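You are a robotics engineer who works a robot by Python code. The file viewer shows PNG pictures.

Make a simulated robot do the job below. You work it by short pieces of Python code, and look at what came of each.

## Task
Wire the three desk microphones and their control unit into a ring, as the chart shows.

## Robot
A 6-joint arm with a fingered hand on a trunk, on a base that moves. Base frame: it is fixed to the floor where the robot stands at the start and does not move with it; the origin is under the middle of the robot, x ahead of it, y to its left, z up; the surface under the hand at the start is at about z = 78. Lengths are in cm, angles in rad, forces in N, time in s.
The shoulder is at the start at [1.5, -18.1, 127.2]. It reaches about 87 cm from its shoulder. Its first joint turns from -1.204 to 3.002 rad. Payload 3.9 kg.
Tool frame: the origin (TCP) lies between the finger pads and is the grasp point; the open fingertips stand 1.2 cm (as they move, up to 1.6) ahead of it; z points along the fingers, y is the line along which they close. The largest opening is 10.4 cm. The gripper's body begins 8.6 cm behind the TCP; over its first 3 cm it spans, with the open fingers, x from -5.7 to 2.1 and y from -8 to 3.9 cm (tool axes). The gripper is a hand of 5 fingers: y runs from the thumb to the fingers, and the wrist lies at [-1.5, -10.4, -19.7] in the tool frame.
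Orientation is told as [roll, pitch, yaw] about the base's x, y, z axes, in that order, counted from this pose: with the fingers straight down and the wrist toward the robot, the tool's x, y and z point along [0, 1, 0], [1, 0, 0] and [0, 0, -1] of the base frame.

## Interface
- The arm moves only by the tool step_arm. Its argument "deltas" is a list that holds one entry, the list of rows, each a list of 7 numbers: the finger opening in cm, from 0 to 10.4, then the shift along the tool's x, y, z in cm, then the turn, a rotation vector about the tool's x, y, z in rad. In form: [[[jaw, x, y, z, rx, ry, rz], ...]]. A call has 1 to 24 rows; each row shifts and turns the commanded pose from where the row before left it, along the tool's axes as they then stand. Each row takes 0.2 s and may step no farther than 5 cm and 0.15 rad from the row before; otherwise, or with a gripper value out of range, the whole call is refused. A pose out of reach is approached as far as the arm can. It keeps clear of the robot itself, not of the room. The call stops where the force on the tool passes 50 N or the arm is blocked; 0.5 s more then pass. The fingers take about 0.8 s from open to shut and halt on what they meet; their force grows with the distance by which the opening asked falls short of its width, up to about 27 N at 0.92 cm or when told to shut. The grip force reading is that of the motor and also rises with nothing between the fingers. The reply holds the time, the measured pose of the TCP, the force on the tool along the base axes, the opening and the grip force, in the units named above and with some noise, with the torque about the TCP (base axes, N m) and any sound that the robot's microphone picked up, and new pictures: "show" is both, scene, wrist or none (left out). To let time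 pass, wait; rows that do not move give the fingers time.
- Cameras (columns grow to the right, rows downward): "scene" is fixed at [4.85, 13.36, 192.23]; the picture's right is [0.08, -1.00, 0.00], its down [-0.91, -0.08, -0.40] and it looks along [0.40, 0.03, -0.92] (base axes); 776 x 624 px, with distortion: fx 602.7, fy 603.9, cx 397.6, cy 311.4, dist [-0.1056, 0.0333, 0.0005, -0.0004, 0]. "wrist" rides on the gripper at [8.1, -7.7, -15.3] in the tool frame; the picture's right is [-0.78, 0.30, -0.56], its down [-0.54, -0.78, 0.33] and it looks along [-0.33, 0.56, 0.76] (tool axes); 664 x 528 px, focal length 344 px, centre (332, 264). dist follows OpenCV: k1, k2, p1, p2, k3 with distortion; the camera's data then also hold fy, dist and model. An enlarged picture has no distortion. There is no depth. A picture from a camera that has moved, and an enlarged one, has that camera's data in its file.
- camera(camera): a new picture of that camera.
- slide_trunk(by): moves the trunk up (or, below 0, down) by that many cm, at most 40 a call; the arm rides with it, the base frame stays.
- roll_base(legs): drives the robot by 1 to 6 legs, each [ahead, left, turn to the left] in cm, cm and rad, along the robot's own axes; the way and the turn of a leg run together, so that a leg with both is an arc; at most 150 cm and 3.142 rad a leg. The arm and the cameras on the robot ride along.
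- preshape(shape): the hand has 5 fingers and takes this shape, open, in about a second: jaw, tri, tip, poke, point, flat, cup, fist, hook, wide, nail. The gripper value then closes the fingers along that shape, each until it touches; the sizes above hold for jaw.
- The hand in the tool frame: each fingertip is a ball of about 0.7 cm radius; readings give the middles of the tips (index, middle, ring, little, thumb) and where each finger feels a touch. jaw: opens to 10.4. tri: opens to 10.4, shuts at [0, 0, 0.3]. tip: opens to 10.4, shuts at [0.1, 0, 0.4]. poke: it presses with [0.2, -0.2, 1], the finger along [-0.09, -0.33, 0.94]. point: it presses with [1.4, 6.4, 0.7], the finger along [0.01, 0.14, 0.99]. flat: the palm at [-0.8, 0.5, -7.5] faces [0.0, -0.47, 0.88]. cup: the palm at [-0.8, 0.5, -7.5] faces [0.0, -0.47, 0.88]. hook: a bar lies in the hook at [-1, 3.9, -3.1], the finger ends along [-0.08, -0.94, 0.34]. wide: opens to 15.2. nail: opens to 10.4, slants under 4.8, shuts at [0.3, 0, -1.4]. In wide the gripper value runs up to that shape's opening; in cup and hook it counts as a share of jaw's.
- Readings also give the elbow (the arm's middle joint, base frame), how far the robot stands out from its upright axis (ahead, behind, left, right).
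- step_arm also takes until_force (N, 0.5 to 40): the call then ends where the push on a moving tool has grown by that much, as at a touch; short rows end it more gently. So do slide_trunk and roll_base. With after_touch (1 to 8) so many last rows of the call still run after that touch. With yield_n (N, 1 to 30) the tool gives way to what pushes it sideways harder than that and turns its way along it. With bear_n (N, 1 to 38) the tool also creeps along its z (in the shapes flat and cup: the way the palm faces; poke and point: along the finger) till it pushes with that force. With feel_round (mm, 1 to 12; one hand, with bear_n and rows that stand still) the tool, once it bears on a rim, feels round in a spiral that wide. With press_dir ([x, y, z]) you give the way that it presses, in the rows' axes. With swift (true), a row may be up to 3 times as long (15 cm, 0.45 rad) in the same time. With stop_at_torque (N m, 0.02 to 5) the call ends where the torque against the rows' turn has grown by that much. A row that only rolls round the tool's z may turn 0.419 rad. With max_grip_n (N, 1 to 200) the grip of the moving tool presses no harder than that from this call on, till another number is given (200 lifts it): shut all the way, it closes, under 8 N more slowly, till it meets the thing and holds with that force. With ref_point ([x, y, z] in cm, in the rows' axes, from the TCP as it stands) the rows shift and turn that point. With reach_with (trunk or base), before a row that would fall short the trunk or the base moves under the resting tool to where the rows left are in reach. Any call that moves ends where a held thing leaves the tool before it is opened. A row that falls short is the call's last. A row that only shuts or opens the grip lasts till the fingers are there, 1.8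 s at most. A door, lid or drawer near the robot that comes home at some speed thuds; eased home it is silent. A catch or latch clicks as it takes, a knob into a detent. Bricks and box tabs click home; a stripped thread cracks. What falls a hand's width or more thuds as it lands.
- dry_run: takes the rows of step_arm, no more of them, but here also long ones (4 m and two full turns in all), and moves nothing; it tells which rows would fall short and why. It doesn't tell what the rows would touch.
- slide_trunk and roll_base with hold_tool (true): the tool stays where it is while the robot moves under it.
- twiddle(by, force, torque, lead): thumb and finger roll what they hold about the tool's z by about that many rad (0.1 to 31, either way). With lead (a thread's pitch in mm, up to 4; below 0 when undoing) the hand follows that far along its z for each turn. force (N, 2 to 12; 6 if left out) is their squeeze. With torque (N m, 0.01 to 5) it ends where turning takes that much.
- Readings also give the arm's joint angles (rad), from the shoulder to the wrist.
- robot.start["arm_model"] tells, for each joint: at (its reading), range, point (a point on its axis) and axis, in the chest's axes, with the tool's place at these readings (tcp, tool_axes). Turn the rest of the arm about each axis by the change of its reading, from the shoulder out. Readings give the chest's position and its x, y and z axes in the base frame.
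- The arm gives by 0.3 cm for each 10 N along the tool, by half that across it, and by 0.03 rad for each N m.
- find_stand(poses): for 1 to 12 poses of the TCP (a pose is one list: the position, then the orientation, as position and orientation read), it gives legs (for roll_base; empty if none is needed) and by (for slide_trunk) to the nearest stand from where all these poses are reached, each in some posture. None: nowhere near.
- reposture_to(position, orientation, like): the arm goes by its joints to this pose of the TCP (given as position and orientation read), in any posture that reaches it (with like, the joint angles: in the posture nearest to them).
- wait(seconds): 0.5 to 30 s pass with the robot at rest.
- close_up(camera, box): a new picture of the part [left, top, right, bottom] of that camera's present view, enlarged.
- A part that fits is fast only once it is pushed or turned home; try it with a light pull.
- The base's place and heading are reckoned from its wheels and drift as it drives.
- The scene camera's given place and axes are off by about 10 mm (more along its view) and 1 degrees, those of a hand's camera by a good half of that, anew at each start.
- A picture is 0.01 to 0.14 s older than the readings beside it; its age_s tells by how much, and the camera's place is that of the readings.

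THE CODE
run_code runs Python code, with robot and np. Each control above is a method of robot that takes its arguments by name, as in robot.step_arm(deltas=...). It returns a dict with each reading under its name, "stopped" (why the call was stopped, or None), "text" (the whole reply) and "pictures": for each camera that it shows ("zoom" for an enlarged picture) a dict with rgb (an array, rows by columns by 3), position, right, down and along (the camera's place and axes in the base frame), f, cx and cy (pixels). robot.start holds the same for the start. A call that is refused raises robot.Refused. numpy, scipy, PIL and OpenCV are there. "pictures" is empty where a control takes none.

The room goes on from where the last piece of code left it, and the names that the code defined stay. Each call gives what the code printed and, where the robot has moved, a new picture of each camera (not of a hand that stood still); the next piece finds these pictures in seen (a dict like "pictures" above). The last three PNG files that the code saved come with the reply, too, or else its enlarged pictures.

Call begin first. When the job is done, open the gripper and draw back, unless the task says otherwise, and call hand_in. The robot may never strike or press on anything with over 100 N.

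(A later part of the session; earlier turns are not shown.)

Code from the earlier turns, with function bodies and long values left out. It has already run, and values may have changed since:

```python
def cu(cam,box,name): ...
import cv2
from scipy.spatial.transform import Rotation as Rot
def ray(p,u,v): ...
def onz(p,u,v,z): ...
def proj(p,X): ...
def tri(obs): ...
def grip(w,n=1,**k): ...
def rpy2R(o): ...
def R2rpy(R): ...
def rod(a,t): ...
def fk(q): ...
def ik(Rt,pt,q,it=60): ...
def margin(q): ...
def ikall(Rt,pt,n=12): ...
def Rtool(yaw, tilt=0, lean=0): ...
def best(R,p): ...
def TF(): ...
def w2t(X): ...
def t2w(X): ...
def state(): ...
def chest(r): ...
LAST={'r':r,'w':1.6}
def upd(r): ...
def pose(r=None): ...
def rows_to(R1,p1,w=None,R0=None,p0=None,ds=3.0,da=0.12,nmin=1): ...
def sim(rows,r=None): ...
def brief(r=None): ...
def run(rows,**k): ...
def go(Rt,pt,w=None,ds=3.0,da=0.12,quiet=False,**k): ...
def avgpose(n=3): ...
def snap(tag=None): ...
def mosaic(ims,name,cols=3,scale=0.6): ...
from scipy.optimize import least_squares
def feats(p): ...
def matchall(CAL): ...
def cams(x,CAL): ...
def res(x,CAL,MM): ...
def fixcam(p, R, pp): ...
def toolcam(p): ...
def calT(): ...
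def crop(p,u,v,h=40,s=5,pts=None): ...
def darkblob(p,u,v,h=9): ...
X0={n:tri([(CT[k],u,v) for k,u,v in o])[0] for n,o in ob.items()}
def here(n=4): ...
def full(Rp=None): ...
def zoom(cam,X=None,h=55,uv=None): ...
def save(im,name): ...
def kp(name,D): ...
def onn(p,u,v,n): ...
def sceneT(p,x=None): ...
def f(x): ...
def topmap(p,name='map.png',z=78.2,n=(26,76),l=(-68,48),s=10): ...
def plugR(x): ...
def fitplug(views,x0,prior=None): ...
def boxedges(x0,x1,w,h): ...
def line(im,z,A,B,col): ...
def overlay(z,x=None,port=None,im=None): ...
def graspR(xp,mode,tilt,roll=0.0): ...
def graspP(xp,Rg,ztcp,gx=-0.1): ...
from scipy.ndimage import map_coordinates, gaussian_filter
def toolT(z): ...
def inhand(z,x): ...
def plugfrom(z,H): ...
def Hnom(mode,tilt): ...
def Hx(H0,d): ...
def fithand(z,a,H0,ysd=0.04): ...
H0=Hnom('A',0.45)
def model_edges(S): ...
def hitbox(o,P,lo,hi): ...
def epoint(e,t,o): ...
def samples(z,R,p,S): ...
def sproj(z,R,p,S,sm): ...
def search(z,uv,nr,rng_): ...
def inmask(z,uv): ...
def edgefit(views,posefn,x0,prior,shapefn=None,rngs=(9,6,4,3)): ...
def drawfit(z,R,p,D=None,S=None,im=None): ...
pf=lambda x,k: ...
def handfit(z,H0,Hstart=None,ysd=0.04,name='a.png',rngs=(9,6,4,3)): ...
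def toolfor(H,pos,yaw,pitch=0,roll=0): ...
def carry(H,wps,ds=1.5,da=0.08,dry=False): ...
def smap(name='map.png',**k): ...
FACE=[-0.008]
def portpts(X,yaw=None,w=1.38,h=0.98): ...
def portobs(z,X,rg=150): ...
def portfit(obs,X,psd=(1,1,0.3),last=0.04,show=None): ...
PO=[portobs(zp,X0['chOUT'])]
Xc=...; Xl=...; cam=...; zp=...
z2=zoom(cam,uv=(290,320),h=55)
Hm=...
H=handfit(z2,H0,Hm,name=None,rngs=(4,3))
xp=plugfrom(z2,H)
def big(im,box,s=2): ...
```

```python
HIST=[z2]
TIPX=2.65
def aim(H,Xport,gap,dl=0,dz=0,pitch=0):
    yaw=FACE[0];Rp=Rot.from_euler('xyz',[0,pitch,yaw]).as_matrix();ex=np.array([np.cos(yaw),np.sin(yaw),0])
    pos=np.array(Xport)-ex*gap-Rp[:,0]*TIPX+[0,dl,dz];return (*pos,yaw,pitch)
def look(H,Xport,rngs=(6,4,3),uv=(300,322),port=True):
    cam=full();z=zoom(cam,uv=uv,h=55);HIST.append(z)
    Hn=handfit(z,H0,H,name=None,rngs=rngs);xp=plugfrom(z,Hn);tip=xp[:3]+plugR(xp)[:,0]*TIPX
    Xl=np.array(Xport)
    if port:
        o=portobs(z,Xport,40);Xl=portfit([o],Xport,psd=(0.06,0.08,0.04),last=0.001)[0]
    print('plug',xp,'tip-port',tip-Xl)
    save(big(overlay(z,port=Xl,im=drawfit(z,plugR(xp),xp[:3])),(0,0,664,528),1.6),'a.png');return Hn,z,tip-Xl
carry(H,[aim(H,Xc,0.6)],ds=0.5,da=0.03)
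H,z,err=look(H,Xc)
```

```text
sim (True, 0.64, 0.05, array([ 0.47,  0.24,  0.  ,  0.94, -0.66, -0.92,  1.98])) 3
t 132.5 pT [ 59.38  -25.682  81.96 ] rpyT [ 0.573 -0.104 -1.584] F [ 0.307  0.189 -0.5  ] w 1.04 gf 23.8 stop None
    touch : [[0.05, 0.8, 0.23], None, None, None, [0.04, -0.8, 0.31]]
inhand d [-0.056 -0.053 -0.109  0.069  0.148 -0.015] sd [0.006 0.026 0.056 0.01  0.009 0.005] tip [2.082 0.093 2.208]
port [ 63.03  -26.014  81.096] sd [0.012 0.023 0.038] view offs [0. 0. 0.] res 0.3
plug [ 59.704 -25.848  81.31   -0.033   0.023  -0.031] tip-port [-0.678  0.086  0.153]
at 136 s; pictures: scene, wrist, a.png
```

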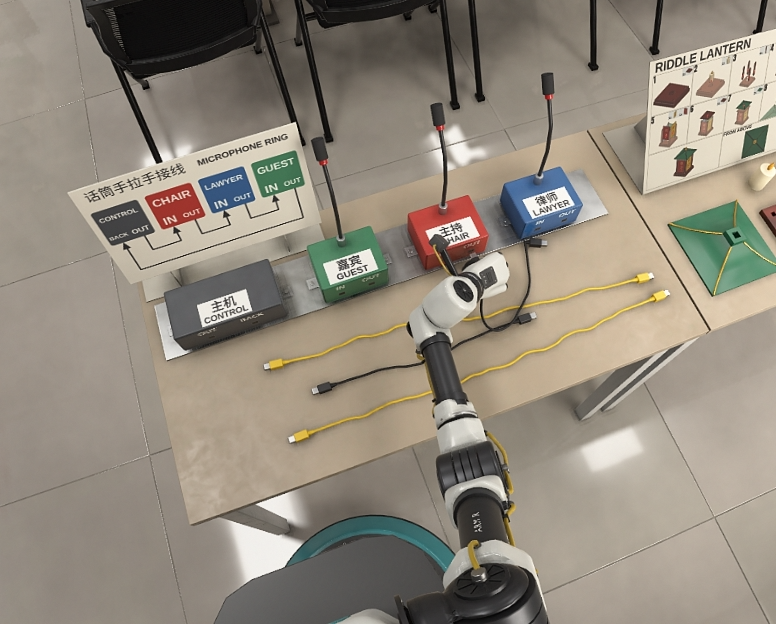

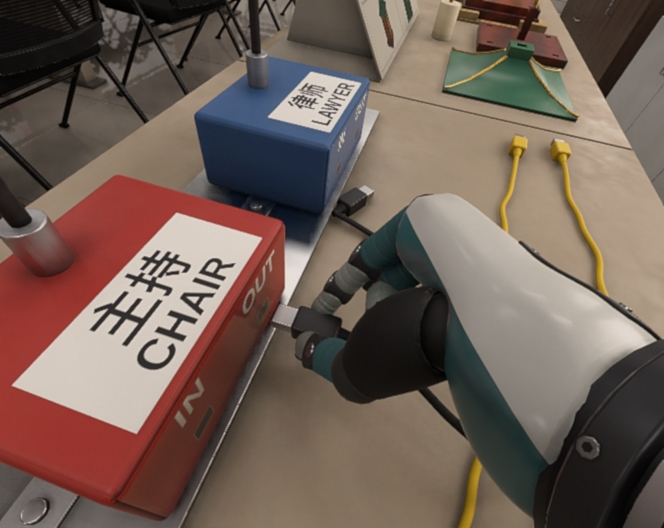

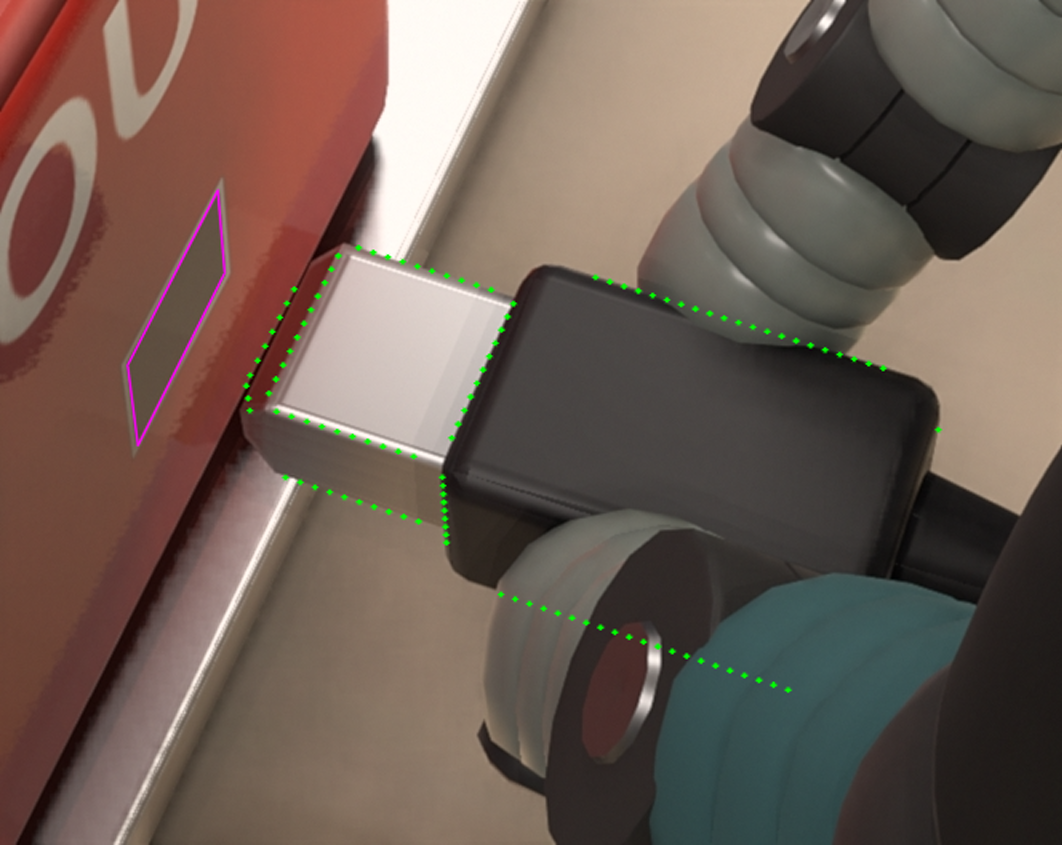

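```python
def shift(d,step=0.15,w=None,quiet=False,**k):
    R,p=pose();v=R.T@t2w(d);n=max(1,int(np.ceil(np.linalg.norm(v)/step)));w=LAST['w'] if w is None else w
    r=run([[float(w),*(v/n).tolist(),0,0,0]]*n,**k)
    if not quiet: brief(r)
    return r
shift((0.2,-0.08,-0.13))
r=shift((1.1,-0.009,0),step=0.1,until_force=5)
H1,z,err=look(H,Xc,port=False);brief()
```

```text
t 138.8 pT [ 59.438 -25.939  81.82 ] rpyT [ 0.573 -0.104 -1.584] F [0.474 0.553 0.1  ] w 1.04 gf 24.2 stop None
    touch : [[0.1, 0.74, 0.37], None, None, None, [-0.05, -0.83, 0.37]]
t 142.3 pT [ 60.326 -25.873  81.74 ] rpyT [ 0.573 -0.104 -1.584] F [-3.564  0.864  0.6  ] w 1.03 gf 23.8 stop stopped in row 12: the force on the tool changed by as much as was asked; the commanded pose now lies on the row's line, as far along as the tool got
    touch : [[0.1, 0.73, 0.25], None, None, None, [0.1, -0.81, 0.23]]
    stopped in row 12 : the force on the tool changed by as much as was asked; the commanded pose now lies on the row's line, as far along as the tool got
inhand d [-0.107 -0.062 -0.09   0.062  0.148  0.001] sd [0.007 0.029 0.06  0.009 0.015 0.007] tip [2.045 0.059 2.17 ]
plug [ 60.55  -25.997  81.101  -0.042   0.026  -0.015] tip-port [ 0.235  0.004 -0.06 ]
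t 144.8 pT [ 60.308 -25.865  81.74 ] rpyT [ 0.571 -0.104 -1.584] F [-2.8    0.371  0.43 ] w 1.03 gf 24.2 stop None
    touch : [[0.07, 0.8, 0.35], None, None, None, [0.06, -0.8, 0.23]]
at 145 s; pictures: scene, wrist, a.png
```

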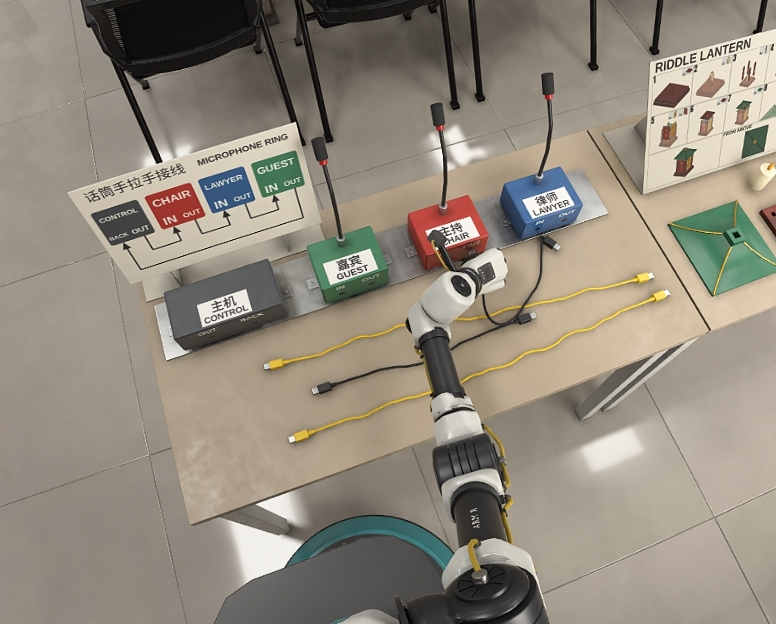

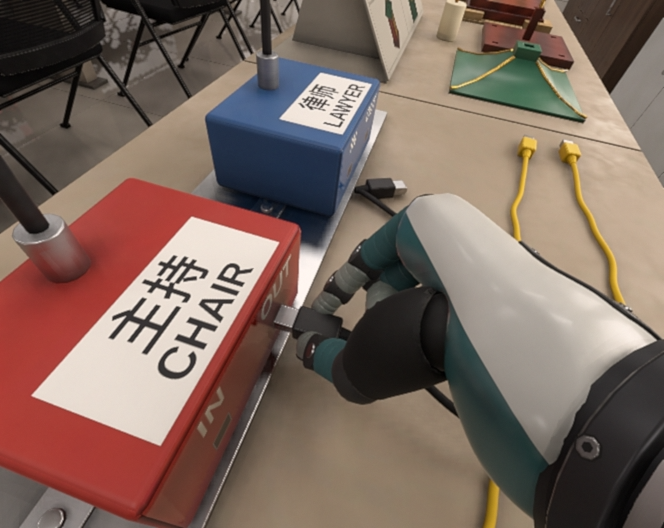

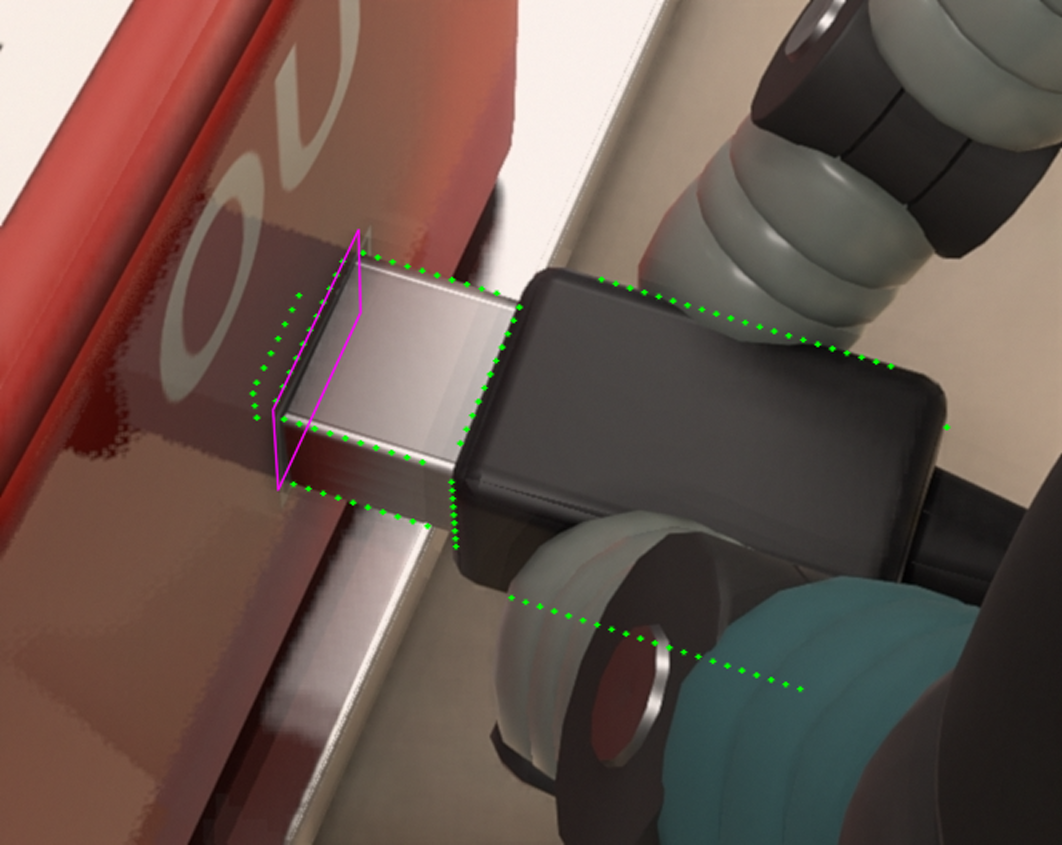

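```python
r=shift((0.6,-0.005,0),step=0.1,until_force=10)
H1,z,err=look(H1,Xc,port=False);brief()
```

```text
t 148.3 pT [ 60.568 -26.017  81.67 ] rpyT [ 0.571 -0.106 -1.586] F [-10.647   1.252   1.3  ] w 1.09 gf 24.2 stop None
    touch : [[0.07, 0.88, 0.33], None, None, None, [0.01, -0.75, 0.29]]
inhand d [-0.158 -0.067 -0.084  0.106  0.057  0.076] sd [0.004 0.017 0.036 0.009 0.012 0.006] tip [ 2.12  -0.133  1.935]
plug [ 60.777 -26.169  81.031  -0.007  -0.055   0.067] tip-port [0.453 0.048 0.086]
t 150.3 pT [ 60.591 -26.039  81.67 ] rpyT [ 0.571 -0.104 -1.586] F [-9.587  1.382  1.19 ] w 1.09 gf 23.7 stop None
    touch : [[0.1, 0.9, 0.21], None, None, None, [-0.07, -0.67, 0.34]]
at 150 s; pictures: scene, wrist, a.png
```

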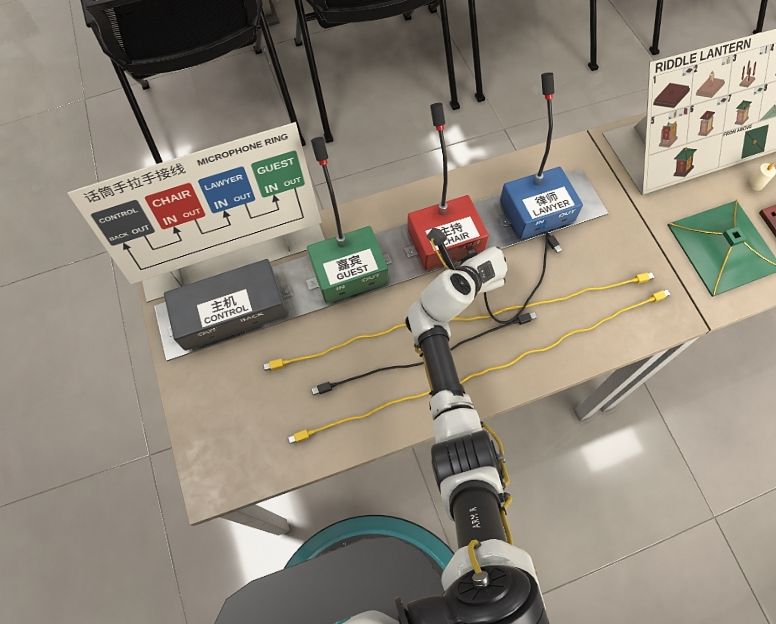

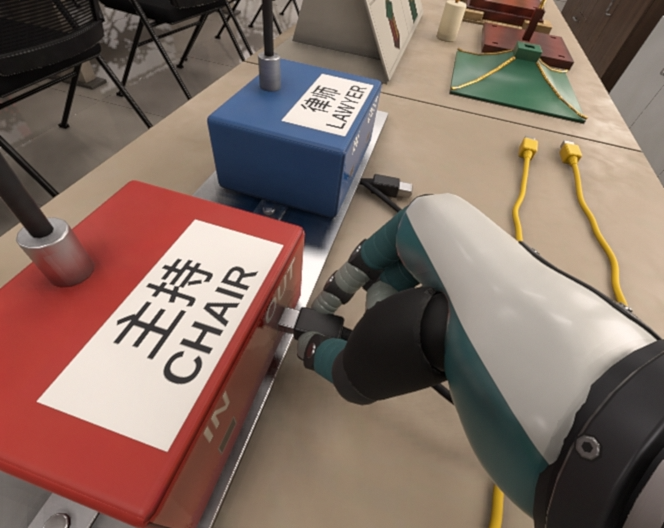

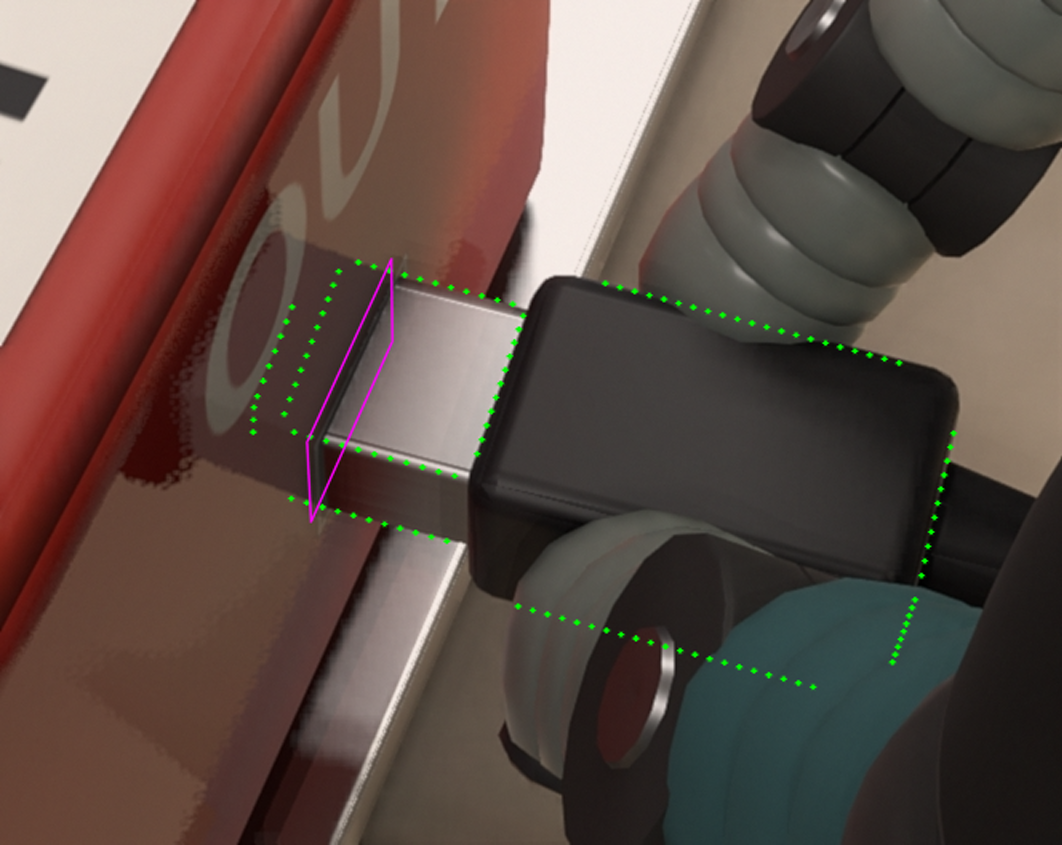

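```python
shift((0,0.1,0.05))
for i in range(3):
    r=shift((0.3,0.0,0),step=0.1,until_force=8);R,p=here(1);brief()
    if -w2t(LAST['r']['mean force'])[0]>19: break
H1,z,err=look(H1,Xc,port=False);brief()
```

```text
t 150.8 pT [ 60.58 -25.99  81.68] rpyT [ 0.571 -0.106 -1.586] F [-8.863  0.104 -0.1  ] w 1.09 gf 24.0 stop None
    touch : [[0.07, 0.94, 0.31], None, None, None, [0.05, -0.73, 0.36]]
t 151.8 pT [ 60.836 -25.865  81.75 ] rpyT [ 0.571 -0.107 -1.589] F [-9.075  1.082  2.1  ] w 1.09 gf 24.0 stop None
    touch : [[0.15, 0.89, 0.33], None, None, None, [-0.02, -0.7, 0.32]]
t 152.3 pT [ 60.836 -25.865  81.75 ] rpyT [ 0.571 -0.107 -1.589] F [-9.211  0.473  1.06 ] w 1.09 gf 24.2 stop None
    touch : [[0.14, 0.89, 0.34], None, None, None, [-0.04, -0.68, 0.27]]
t 153.3 pT [ 61.055 -25.867  81.74 ] rpyT [ 0.567 -0.108 -1.588] F [-13.73    2.446   0.9  ] w 1.09 gf 23.8 stop None
    touch : [[0.1, 0.87, 0.31], None, None, None, [0.01, -0.82, 0.26]]
t 153.9 pT [ 61.059 -25.858  81.74 ] rpyT [ 0.567 -0.106 -1.588] F [-13.194   1.936   0.89 ] w 1.09 gf 24.3 stop None
    touch : [[0.09, 0.86, 0.26], None, None, None, [-0.08, -0.69, 0.24]]
t 154.7 pT [ 61.205 -25.924  81.73 ] rpyT [ 0.567 -0.108 -1.588] F [-15.412   1.898   1.4  ] w 1.08 gf 23.7 stop None
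    touch : [[0.01, 0.75, 0.3], None, None, None, [0.01, -0.74, 0.34]]
t 155.2 pT [ 61.205 -25.924  81.72 ] rpyT [ 0.567 -0.108 -1.588] F [-15.442   2.384   1.59 ] w 1.08 gf 24.2 stop None
    touch : [[0.15, 0.81, 0.24], None, None, None, [0.08, -0.77, 0.21]]
inhand d [-0.202 -0.067 -0.091  0.099  0.083  0.048] sd [0.005 0.018 0.039 0.012 0.012 0.006] tip [ 2.047 -0.061  1.984]
plug [ 61.366 -26.059  81.068  -0.014  -0.028   0.034] tip-port [1.05  0.072 0.052]
t 157.2 pT [ 61.231 -25.915  81.72 ] rpyT [ 0.567 -0.108 -1.588] F [-15.428   1.839   1.15 ] w 1.08 gf 23.9 stop None
    touch : [[-0.02, 0.83, 0.25], None, None, None, [0.0, -0.72, 0.25]]
at 157 s; pictures: scene, wrist, a.png
```

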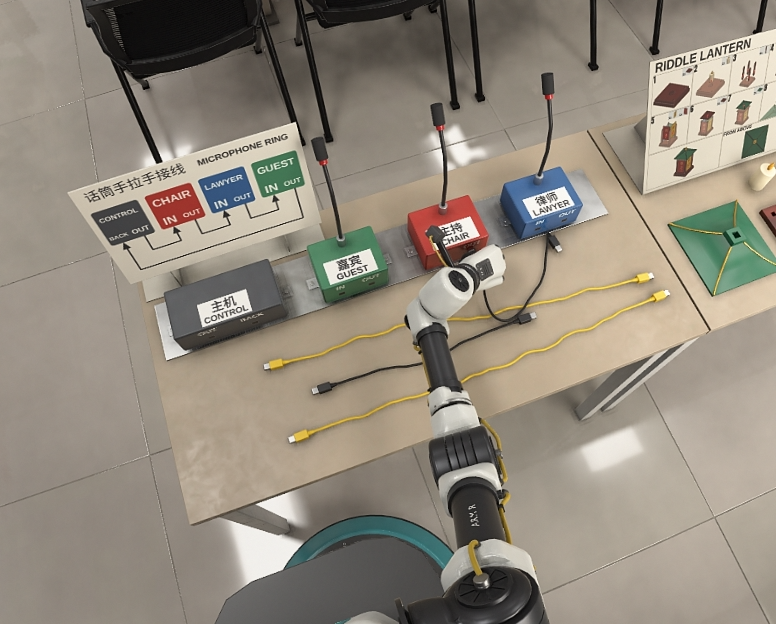

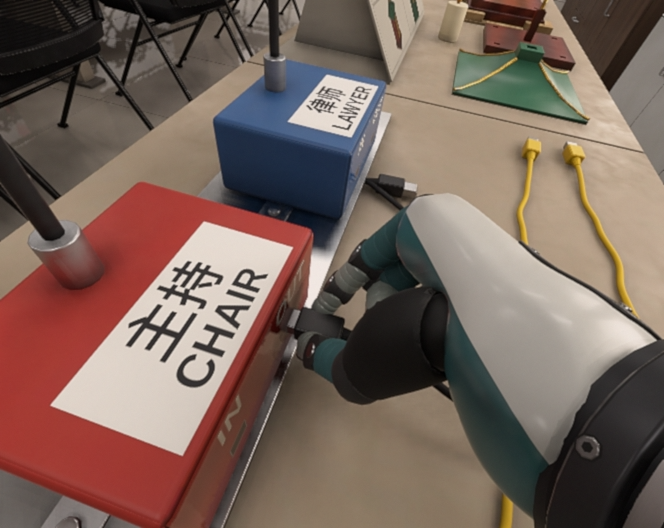

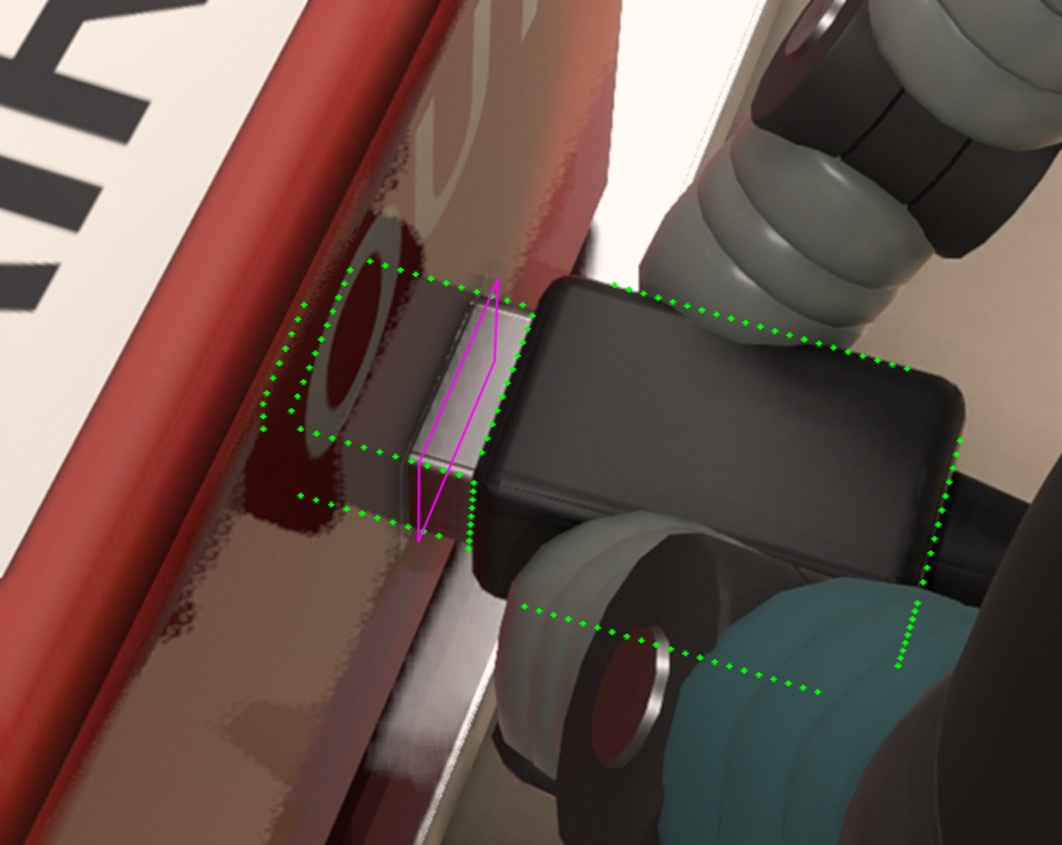

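```python
shift((0,0.08,0.05))
for i in range(4):
    r=shift((0.25,0.0,0),step=0.09,until_force=8);R,p=here(2);brief();print('   avg',w2t(p))
    if -w2t(LAST['r']['mean force'])[0]>22: break
cam=full();z=zoom(cam,uv=(300,322),h=55);save(big(z['rgb'],(0,0,664,528),1.6),'a.png')
```

```text
t 157.6 pT [ 61.231 -25.915  81.73 ] rpyT [ 0.567 -0.108 -1.588] F [-14.454   1.348   0.8  ] w 1.08 gf 24.0 stop None
    touch : [[0.09, 0.8, 0.25], None, None, None, [0.0, -0.83, 0.33]]
t 158.5 pT [ 61.6  -25.71  81.79] rpyT [ 0.567 -0.108 -1.588] F [-13.783   1.371   0.2  ] w 1.08 gf 23.6 stop None
    touch : [[0.1, 0.79, 0.24], None, None, None, [-0.01, -0.79, 0.24]]
    heard : snap
t 159.8 pT [ 61.59  -25.683  81.79 ] rpyT [ 0.567 -0.108 -1.588] F [-12.493   1.186   0.24 ] w 1.08 gf 24.2 stop None
    touch : [[0.1, 0.81, 0.3], None, None, None, [-0.01, -0.81, 0.32]]
   avg [ 61.588 -25.688  81.79 ]
t 160.7 pT [ 61.622 -25.687  81.79 ] rpyT [ 0.565 -0.107 -1.591] F [-14.764   2.591   0.5  ] w 1.08 gf 24.3 stop None
    touch : [[0.12, 0.81, 0.3], None, None, None, [0.02, -0.8, 0.33]]
t 161.8 pT [ 61.631 -25.691  81.79 ] rpyT [ 0.565 -0.107 -1.591] F [-15.878   1.528   0.21 ] w 1.08 gf 24.3 stop None
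    touch : [[0.13, 0.79, 0.34], None, None, None, [-0.04, -0.85, 0.3]]
   avg [ 61.631 -25.691  81.79 ]
t 162.8 pT [ 61.752 -25.955  81.86 ] rpyT [ 0.565 -0.105 -1.593] F [-16.4     3.341   1.3  ] w 1.08 gf 24.5 stop None
    touch : [[0.0, 0.96, 0.33], None, None, None, [-0.35, -0.68, 0.2]]
t 163.8 pT [ 61.77  -25.964  81.85 ] rpyT [ 0.565 -0.105 -1.593] F [-17.398   3.612   1.93 ] w 1.14 gf 23.8 stop None
    touch : [[0.09, 0.87, 0.32], None, None, None, [-0.27, -0.86, 0.25]]
   avg [ 61.772 -25.959  81.855]
t 164.7 pT [ 61.971 -25.836  81.8  ] rpyT [ 0.564 -0.105 -1.593] F [-18.036   4.091   1.3  ] w 1.15 gf 23.9 stop None
    touch : [[0.14, 0.98, 0.36], None, None, None, [-0.36, -0.75, 0.21]]
t 165.7 pT [ 61.971 -25.836  81.8  ] rpyT [ 0.564 -0.105 -1.595] F [-17.956   3.284   2.25 ] w 1.16 gf 24.0 stop None
    touch : [[0.13, 0.94, 0.39], None, None, None, [-0.41, -0.72, 0.22]]
   avg [ 61.971 -25.836  81.8  ]
at 168 s; pictures: scene, wrist, a.png
```

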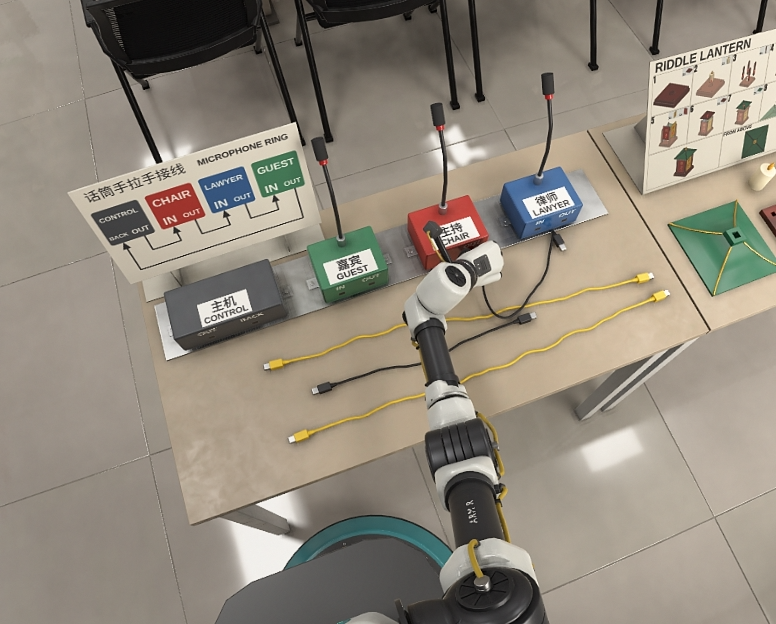

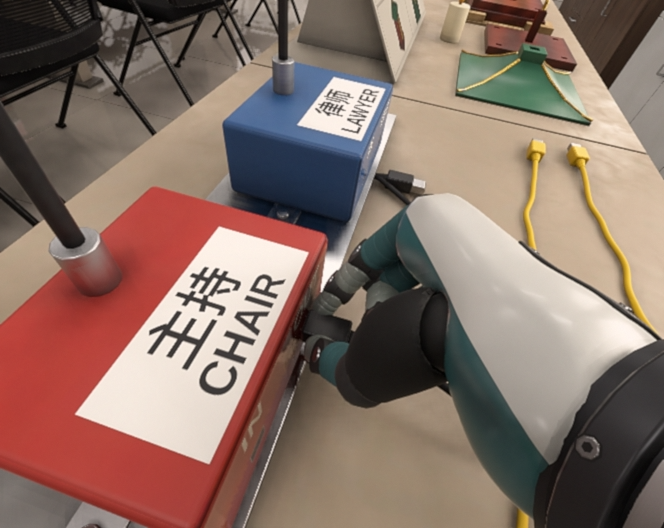

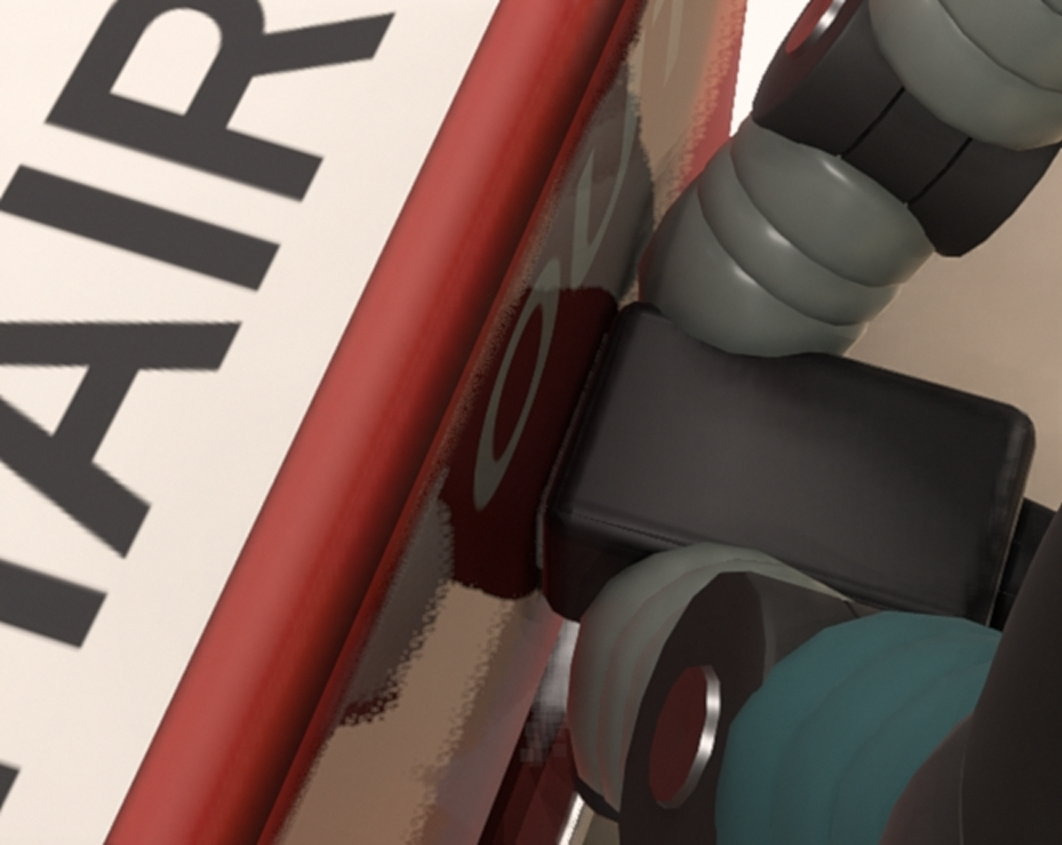

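```python
def force():
    r=upd(robot.wait(seconds=0.8));return w2t(r['mean force'])
def unload(target=0.0,n=5):
    for i in range(n):
        F=force();print('  F',F.round(1))
        d=np.array([(F[0]-target)/32,F[1]/45,F[2]/45])
        if abs(F[0]-target)<1.2 and np.abs(F[1:]).max()<1.5: break
        shift(np.clip(d,-0.4,0.4),quiet=True)
unload(3.0);brief()
cam=full();z=zoom(cam,uv=(300,322),h=55);save(z,'a.png')
unload(0.0)
r=run([[3.0,0,0,0,0,0,0]]*2);brief()
shift((-1.2,0,1.5),step=0.5);shift((-3,0,6),step=1.5)
cam=full();z=zoom(cam,Xc-[1,0,0],h=55);save(z,'b.png');smap()
```

```text
F [-18.3   3.4   2.3]
  F [-11.8   1.2   0.7]
  F [-4.9 -1.  -0.4]
  F [-2. -2. -1.]
  F [ 0.7 -2.5 -2. ]
t 175.4 pT [ 61.706 -25.814  81.8  ] rpyT [ 0.575 -0.104 -1.589] F [ 5.056 -2.649 -2.9  ] w 1.09 gf 24.8 stop None
    touch : [[0.04, 0.92, 0.4], None, None, None, [-0.26, -0.71, 0.24]]
  F [ 4.5 -2.1 -1.6]
  F [ 2.4 -0.8 -0.3]
  F [ 0.1 -0.1  1. ]
t 182.4 pT [ 61.92 -25.9   81.73] rpyT [ 0.573 -0.106 -1.586] F [-0.077 -0.097  0.39 ] w 3.13 gf 0.0 stop None
t 183.6 pT [ 60.58  -25.968  83.31 ] rpyT [ 0.575 -0.106 -1.586] F [ 0.629 -0.068  1.   ] w 3.13 gf 0.1 stop None
t 185.0 pT [ 57.555 -25.967  89.4  ] rpyT [ 0.575 -0.106 -1.586] F [ 0.595 -0.383  0.5  ] w 3.13 gf 0.2 stop None
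at 187 s; pictures: scene, wrist, a.png, b.png, map.png
```

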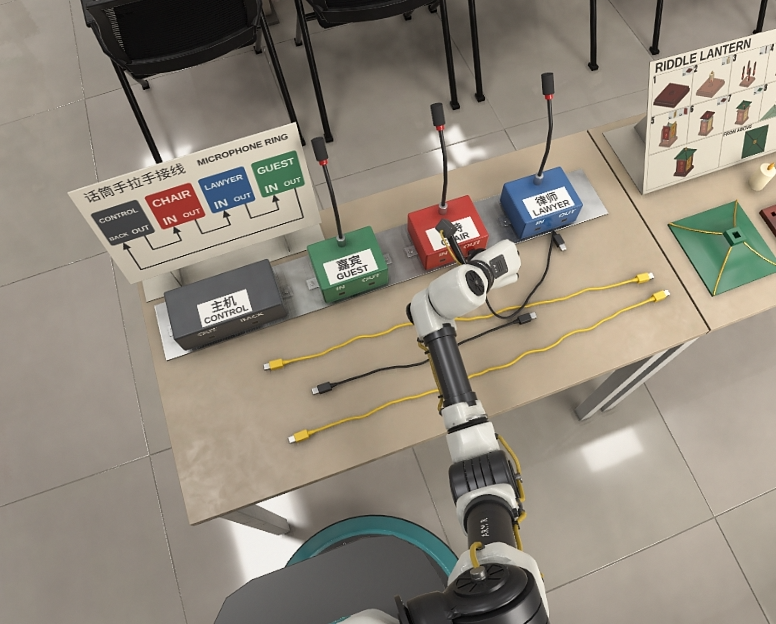

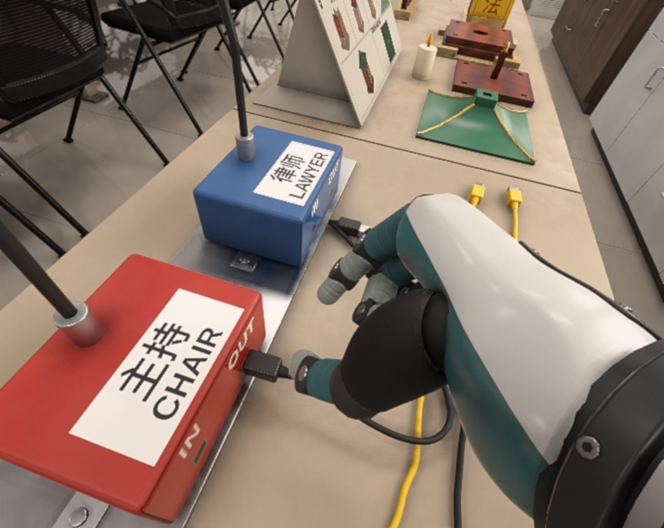

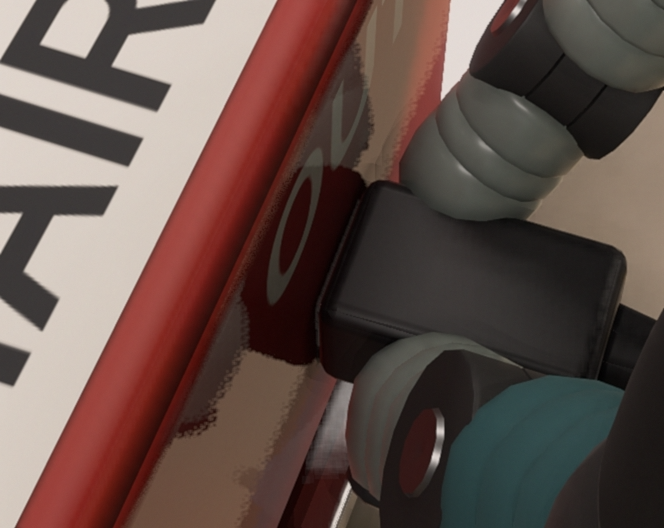

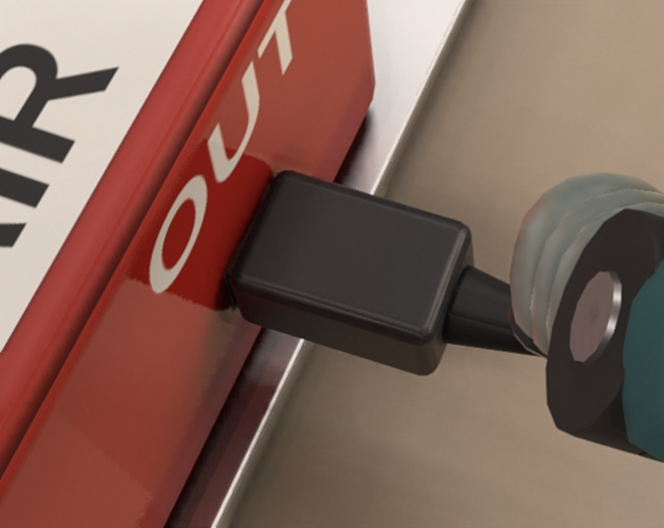

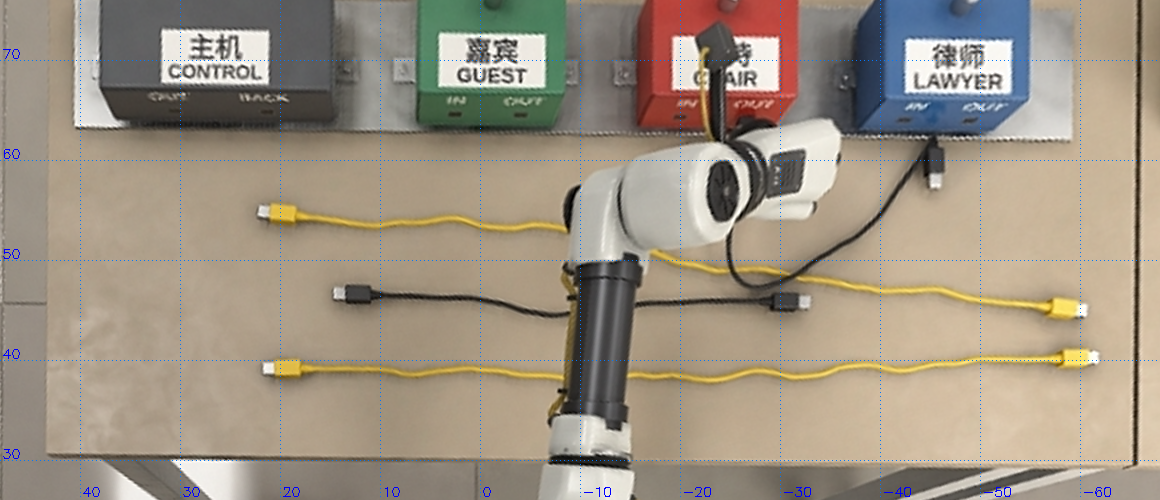

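```python
go(Rtool(-1.2,0.45),(52,-26,91))
r=upd(robot.roll_base(legs=[[0,-20,0]]));brief();print(w2t(r['robot x, y, heading'][:2]+[0]),r['robot x, y, heading'])
go(Rtool(-0.5,0.2),(53,-50,88))
cam=full();z=zoom(cam,(58.5,-43.5,78.5),80);save(z,'a.png');smap()
```

```text
t 188.3 pT [ 51.917 -25.857  91.01 ] rpyT [ 0.451 -0.007 -1.199] F [ 0.511 -0.564  0.2  ] w 3.13 gf 0.0 stop None
t 190.9 pT [ 51.924 -45.585  91.03 ] rpyT [ 0.451 -0.007 -1.199] F [ 0.727 -0.333 -0.6  ] w 3.13 gf 0.0 stop None
[0.135 2.381 0.   ] [-0.87, 2.22, 0.424]
t 192.7 pT [ 53.142 -50.006  88.01 ] rpyT [ 0.204 -0.002 -0.495] F [ 1.174 -0.318  0.   ] w 3.13 gf 0.0 stop None
at 195 s; pictures: scene, wrist, a.png, map.png
```

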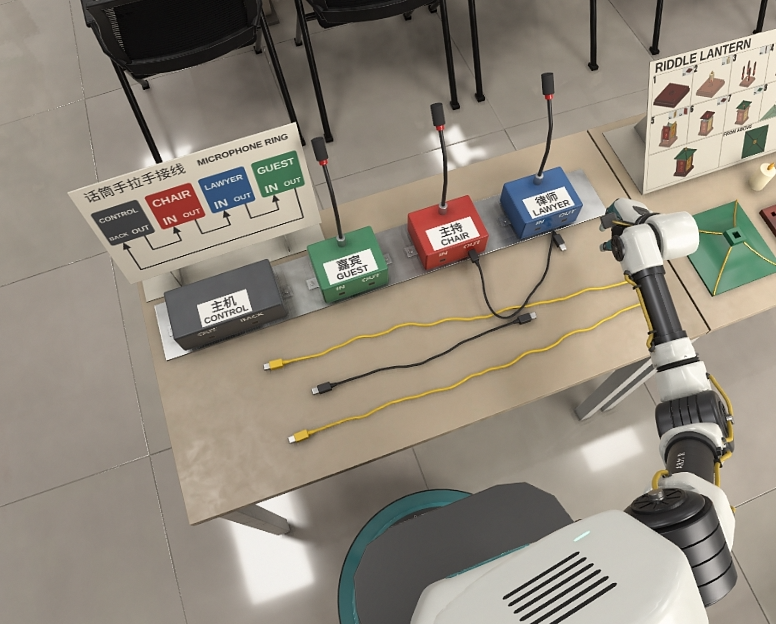

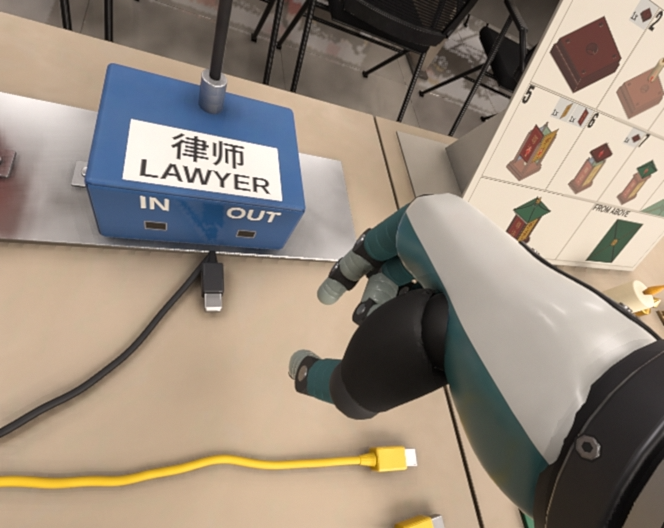

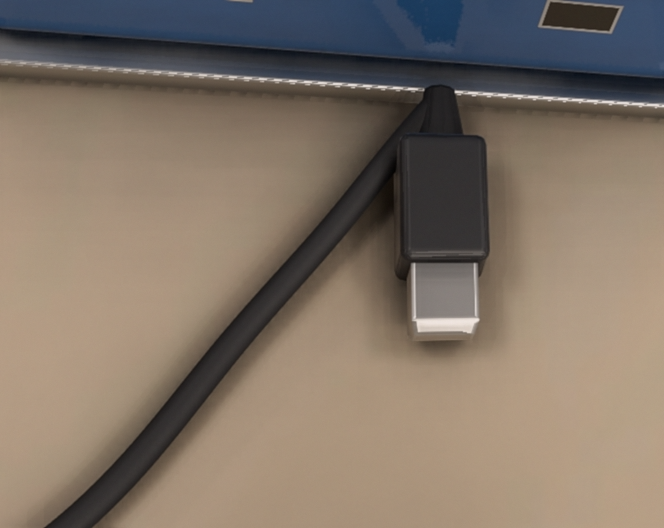

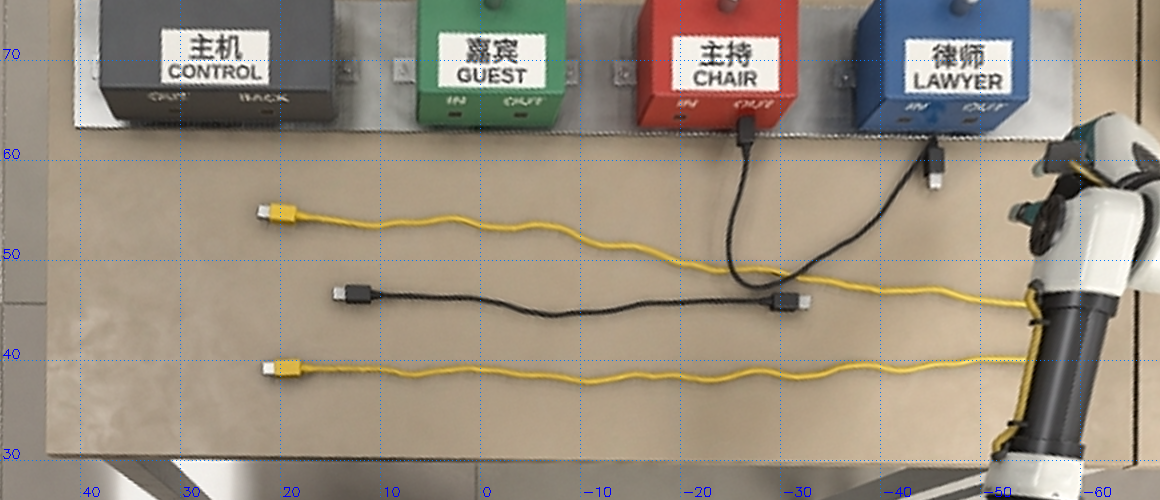

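```python
cp=[onz(z,*uv,78.15) for uv in [(300,265),(240,335),(180,412),(120,478)]];print(np.array(cp))
d=cp[0]-cp[2];hd=np.arctan2(d[1],d[0]);print(hd)
xc=np.r_[cp[1],0,0,hd]
Rg=graspR(xc,'B',0.35);pg=graspP(xc,Rg,79.15,0);print(pg)
go(Rg,pg+[0,0,6],w=2.5)
go(Rg,pg+[0,0,1.2])
r=go(Rg,pg-[0,0,0.3],ds=0.15,until_force=2.5)
cam=full();z=zoom(cam,uv=(315,330),h=60);save(z,'a.png')
```

```text
[[ 58.61  -42.983  78.15 ]
 [ 57.28  -42.05   78.15 ]
 [ 55.919 -41.189  78.15 ]
 [ 54.838 -40.375  78.15 ]]
-0.5881284283753356
[ 57.209 -42.002  79.15 ]
t 197.9 pT [ 57.394 -41.812  85.15 ] rpyT [-0.347 -0.002  0.978] F [-0.663 -0.246 -0.2  ] w 2.41 gf 0.0 stop None
t 198.8 pT [ 57.096 -42.127  80.29 ] rpyT [-0.348  0.002  0.99 ] F [0.731 0.875 0.5  ] w 2.41 gf 0.0 stop None
t 201.3 pT [ 57.34  -42.051  79.11 ] rpyT [-0.348  0.003  0.98 ] F [-0.398 -0.148  0.4  ] w 2.78 gf 0.1 stop stopped in row 10: the force on the tool changed by as much as was asked; the commanded pose now lies on the row's line, as far along as the tool got
    touch : [None, None, None, None, [0.34, -2.32, 1.21]]
    stopped in row 10 : the force on the tool changed by as much as was asked; the commanded pose now lies on the row's line, as far along as the tool got
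at 203 s; pictures: scene, wrist, a.png
```

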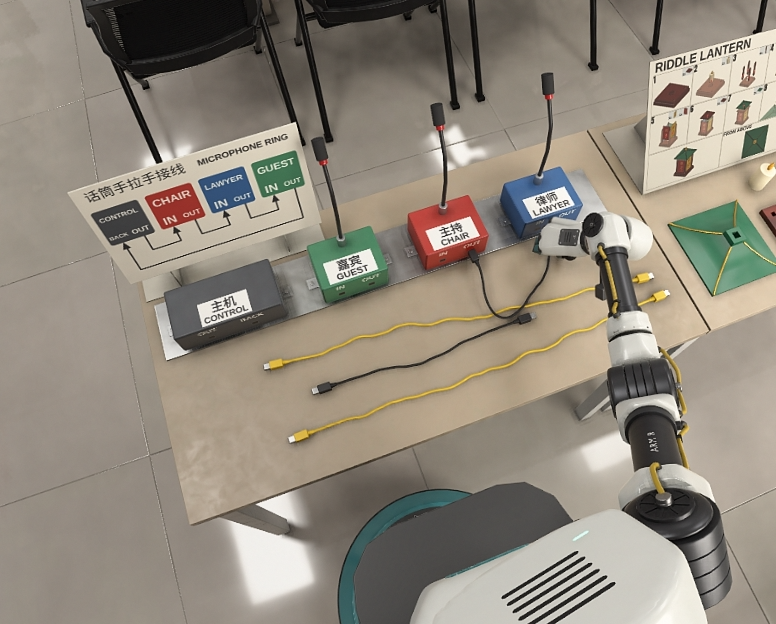

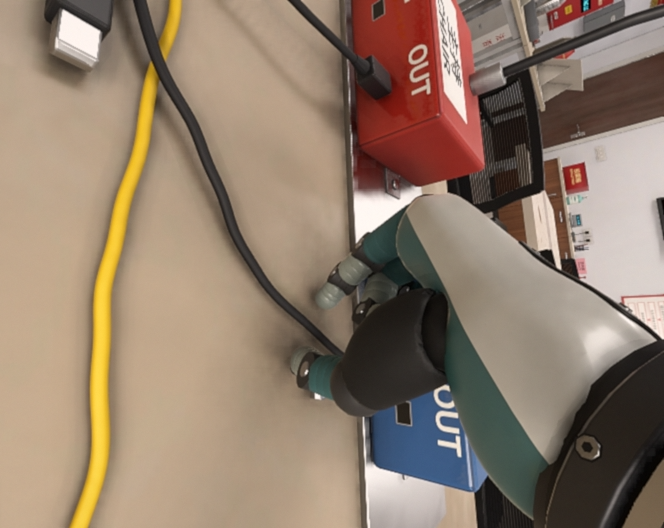

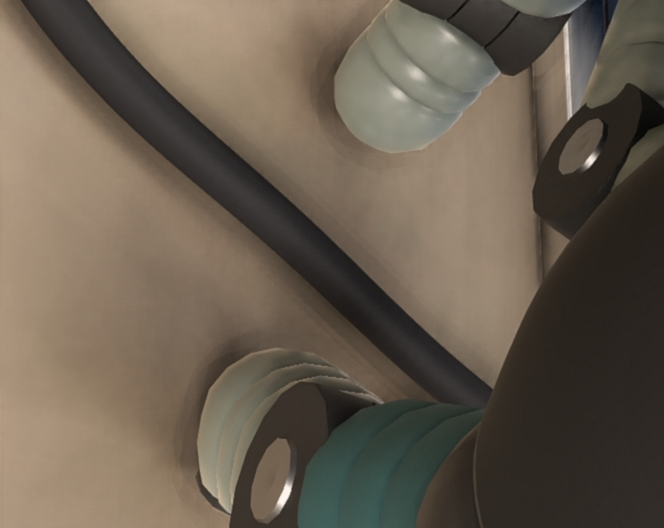

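```python
r=run([[0,0,0,0,0,0,0]]*2,max_grip_n=9);brief();print(r['fingertips'])
shift((0,0,0.15))
shift((-2.5,4,0),step=0.5)
shift((-3,0,0),step=0.5)
smap()
```

```text
t 204.7 pT [ 57.208 -42.123  79.32 ] rpyT [-0.351  0.002  0.98 ] F [0.414 0.448 0.77 ] w 0.06 gf 6.0 stop None
    touch : [[0.44, 0.9, 1.33], None, None, None, None]
[[0.19, 0.73, 0.47], [-0.9, -0.46, -4.7], [-2.52, -0.67, -5.5], [-3.6, -0.84, -6.09], [0.05, -0.94, 0.34]]
t 205.6 pT [ 57.233 -42.189  79.31 ] rpyT [-0.349  0.004  0.979] F [-0.174 -0.14  -0.4  ] w 0.0 gf 4.4 stop None
t 207.0 pT [ 56.284 -40.731  79.43 ] rpyT [-0.349  0.004  0.981] F [-0.023  0.67  -0.1  ] w 0.0 gf 8.5 stop stopped in row 5: the held thing left the tool; the commanded pose is now the measured one
    stopped in row 5 : the held thing left the tool; the commanded pose is now the measured one
t 208.6 pT [ 53.271 -40.824  79.59 ] rpyT [-0.35   0.004  0.979] F [ 0.356  0.057 -0.5  ] w 0.0 gf 8.7 stop None
at 209 s; pictures: scene, wrist, map.png
```

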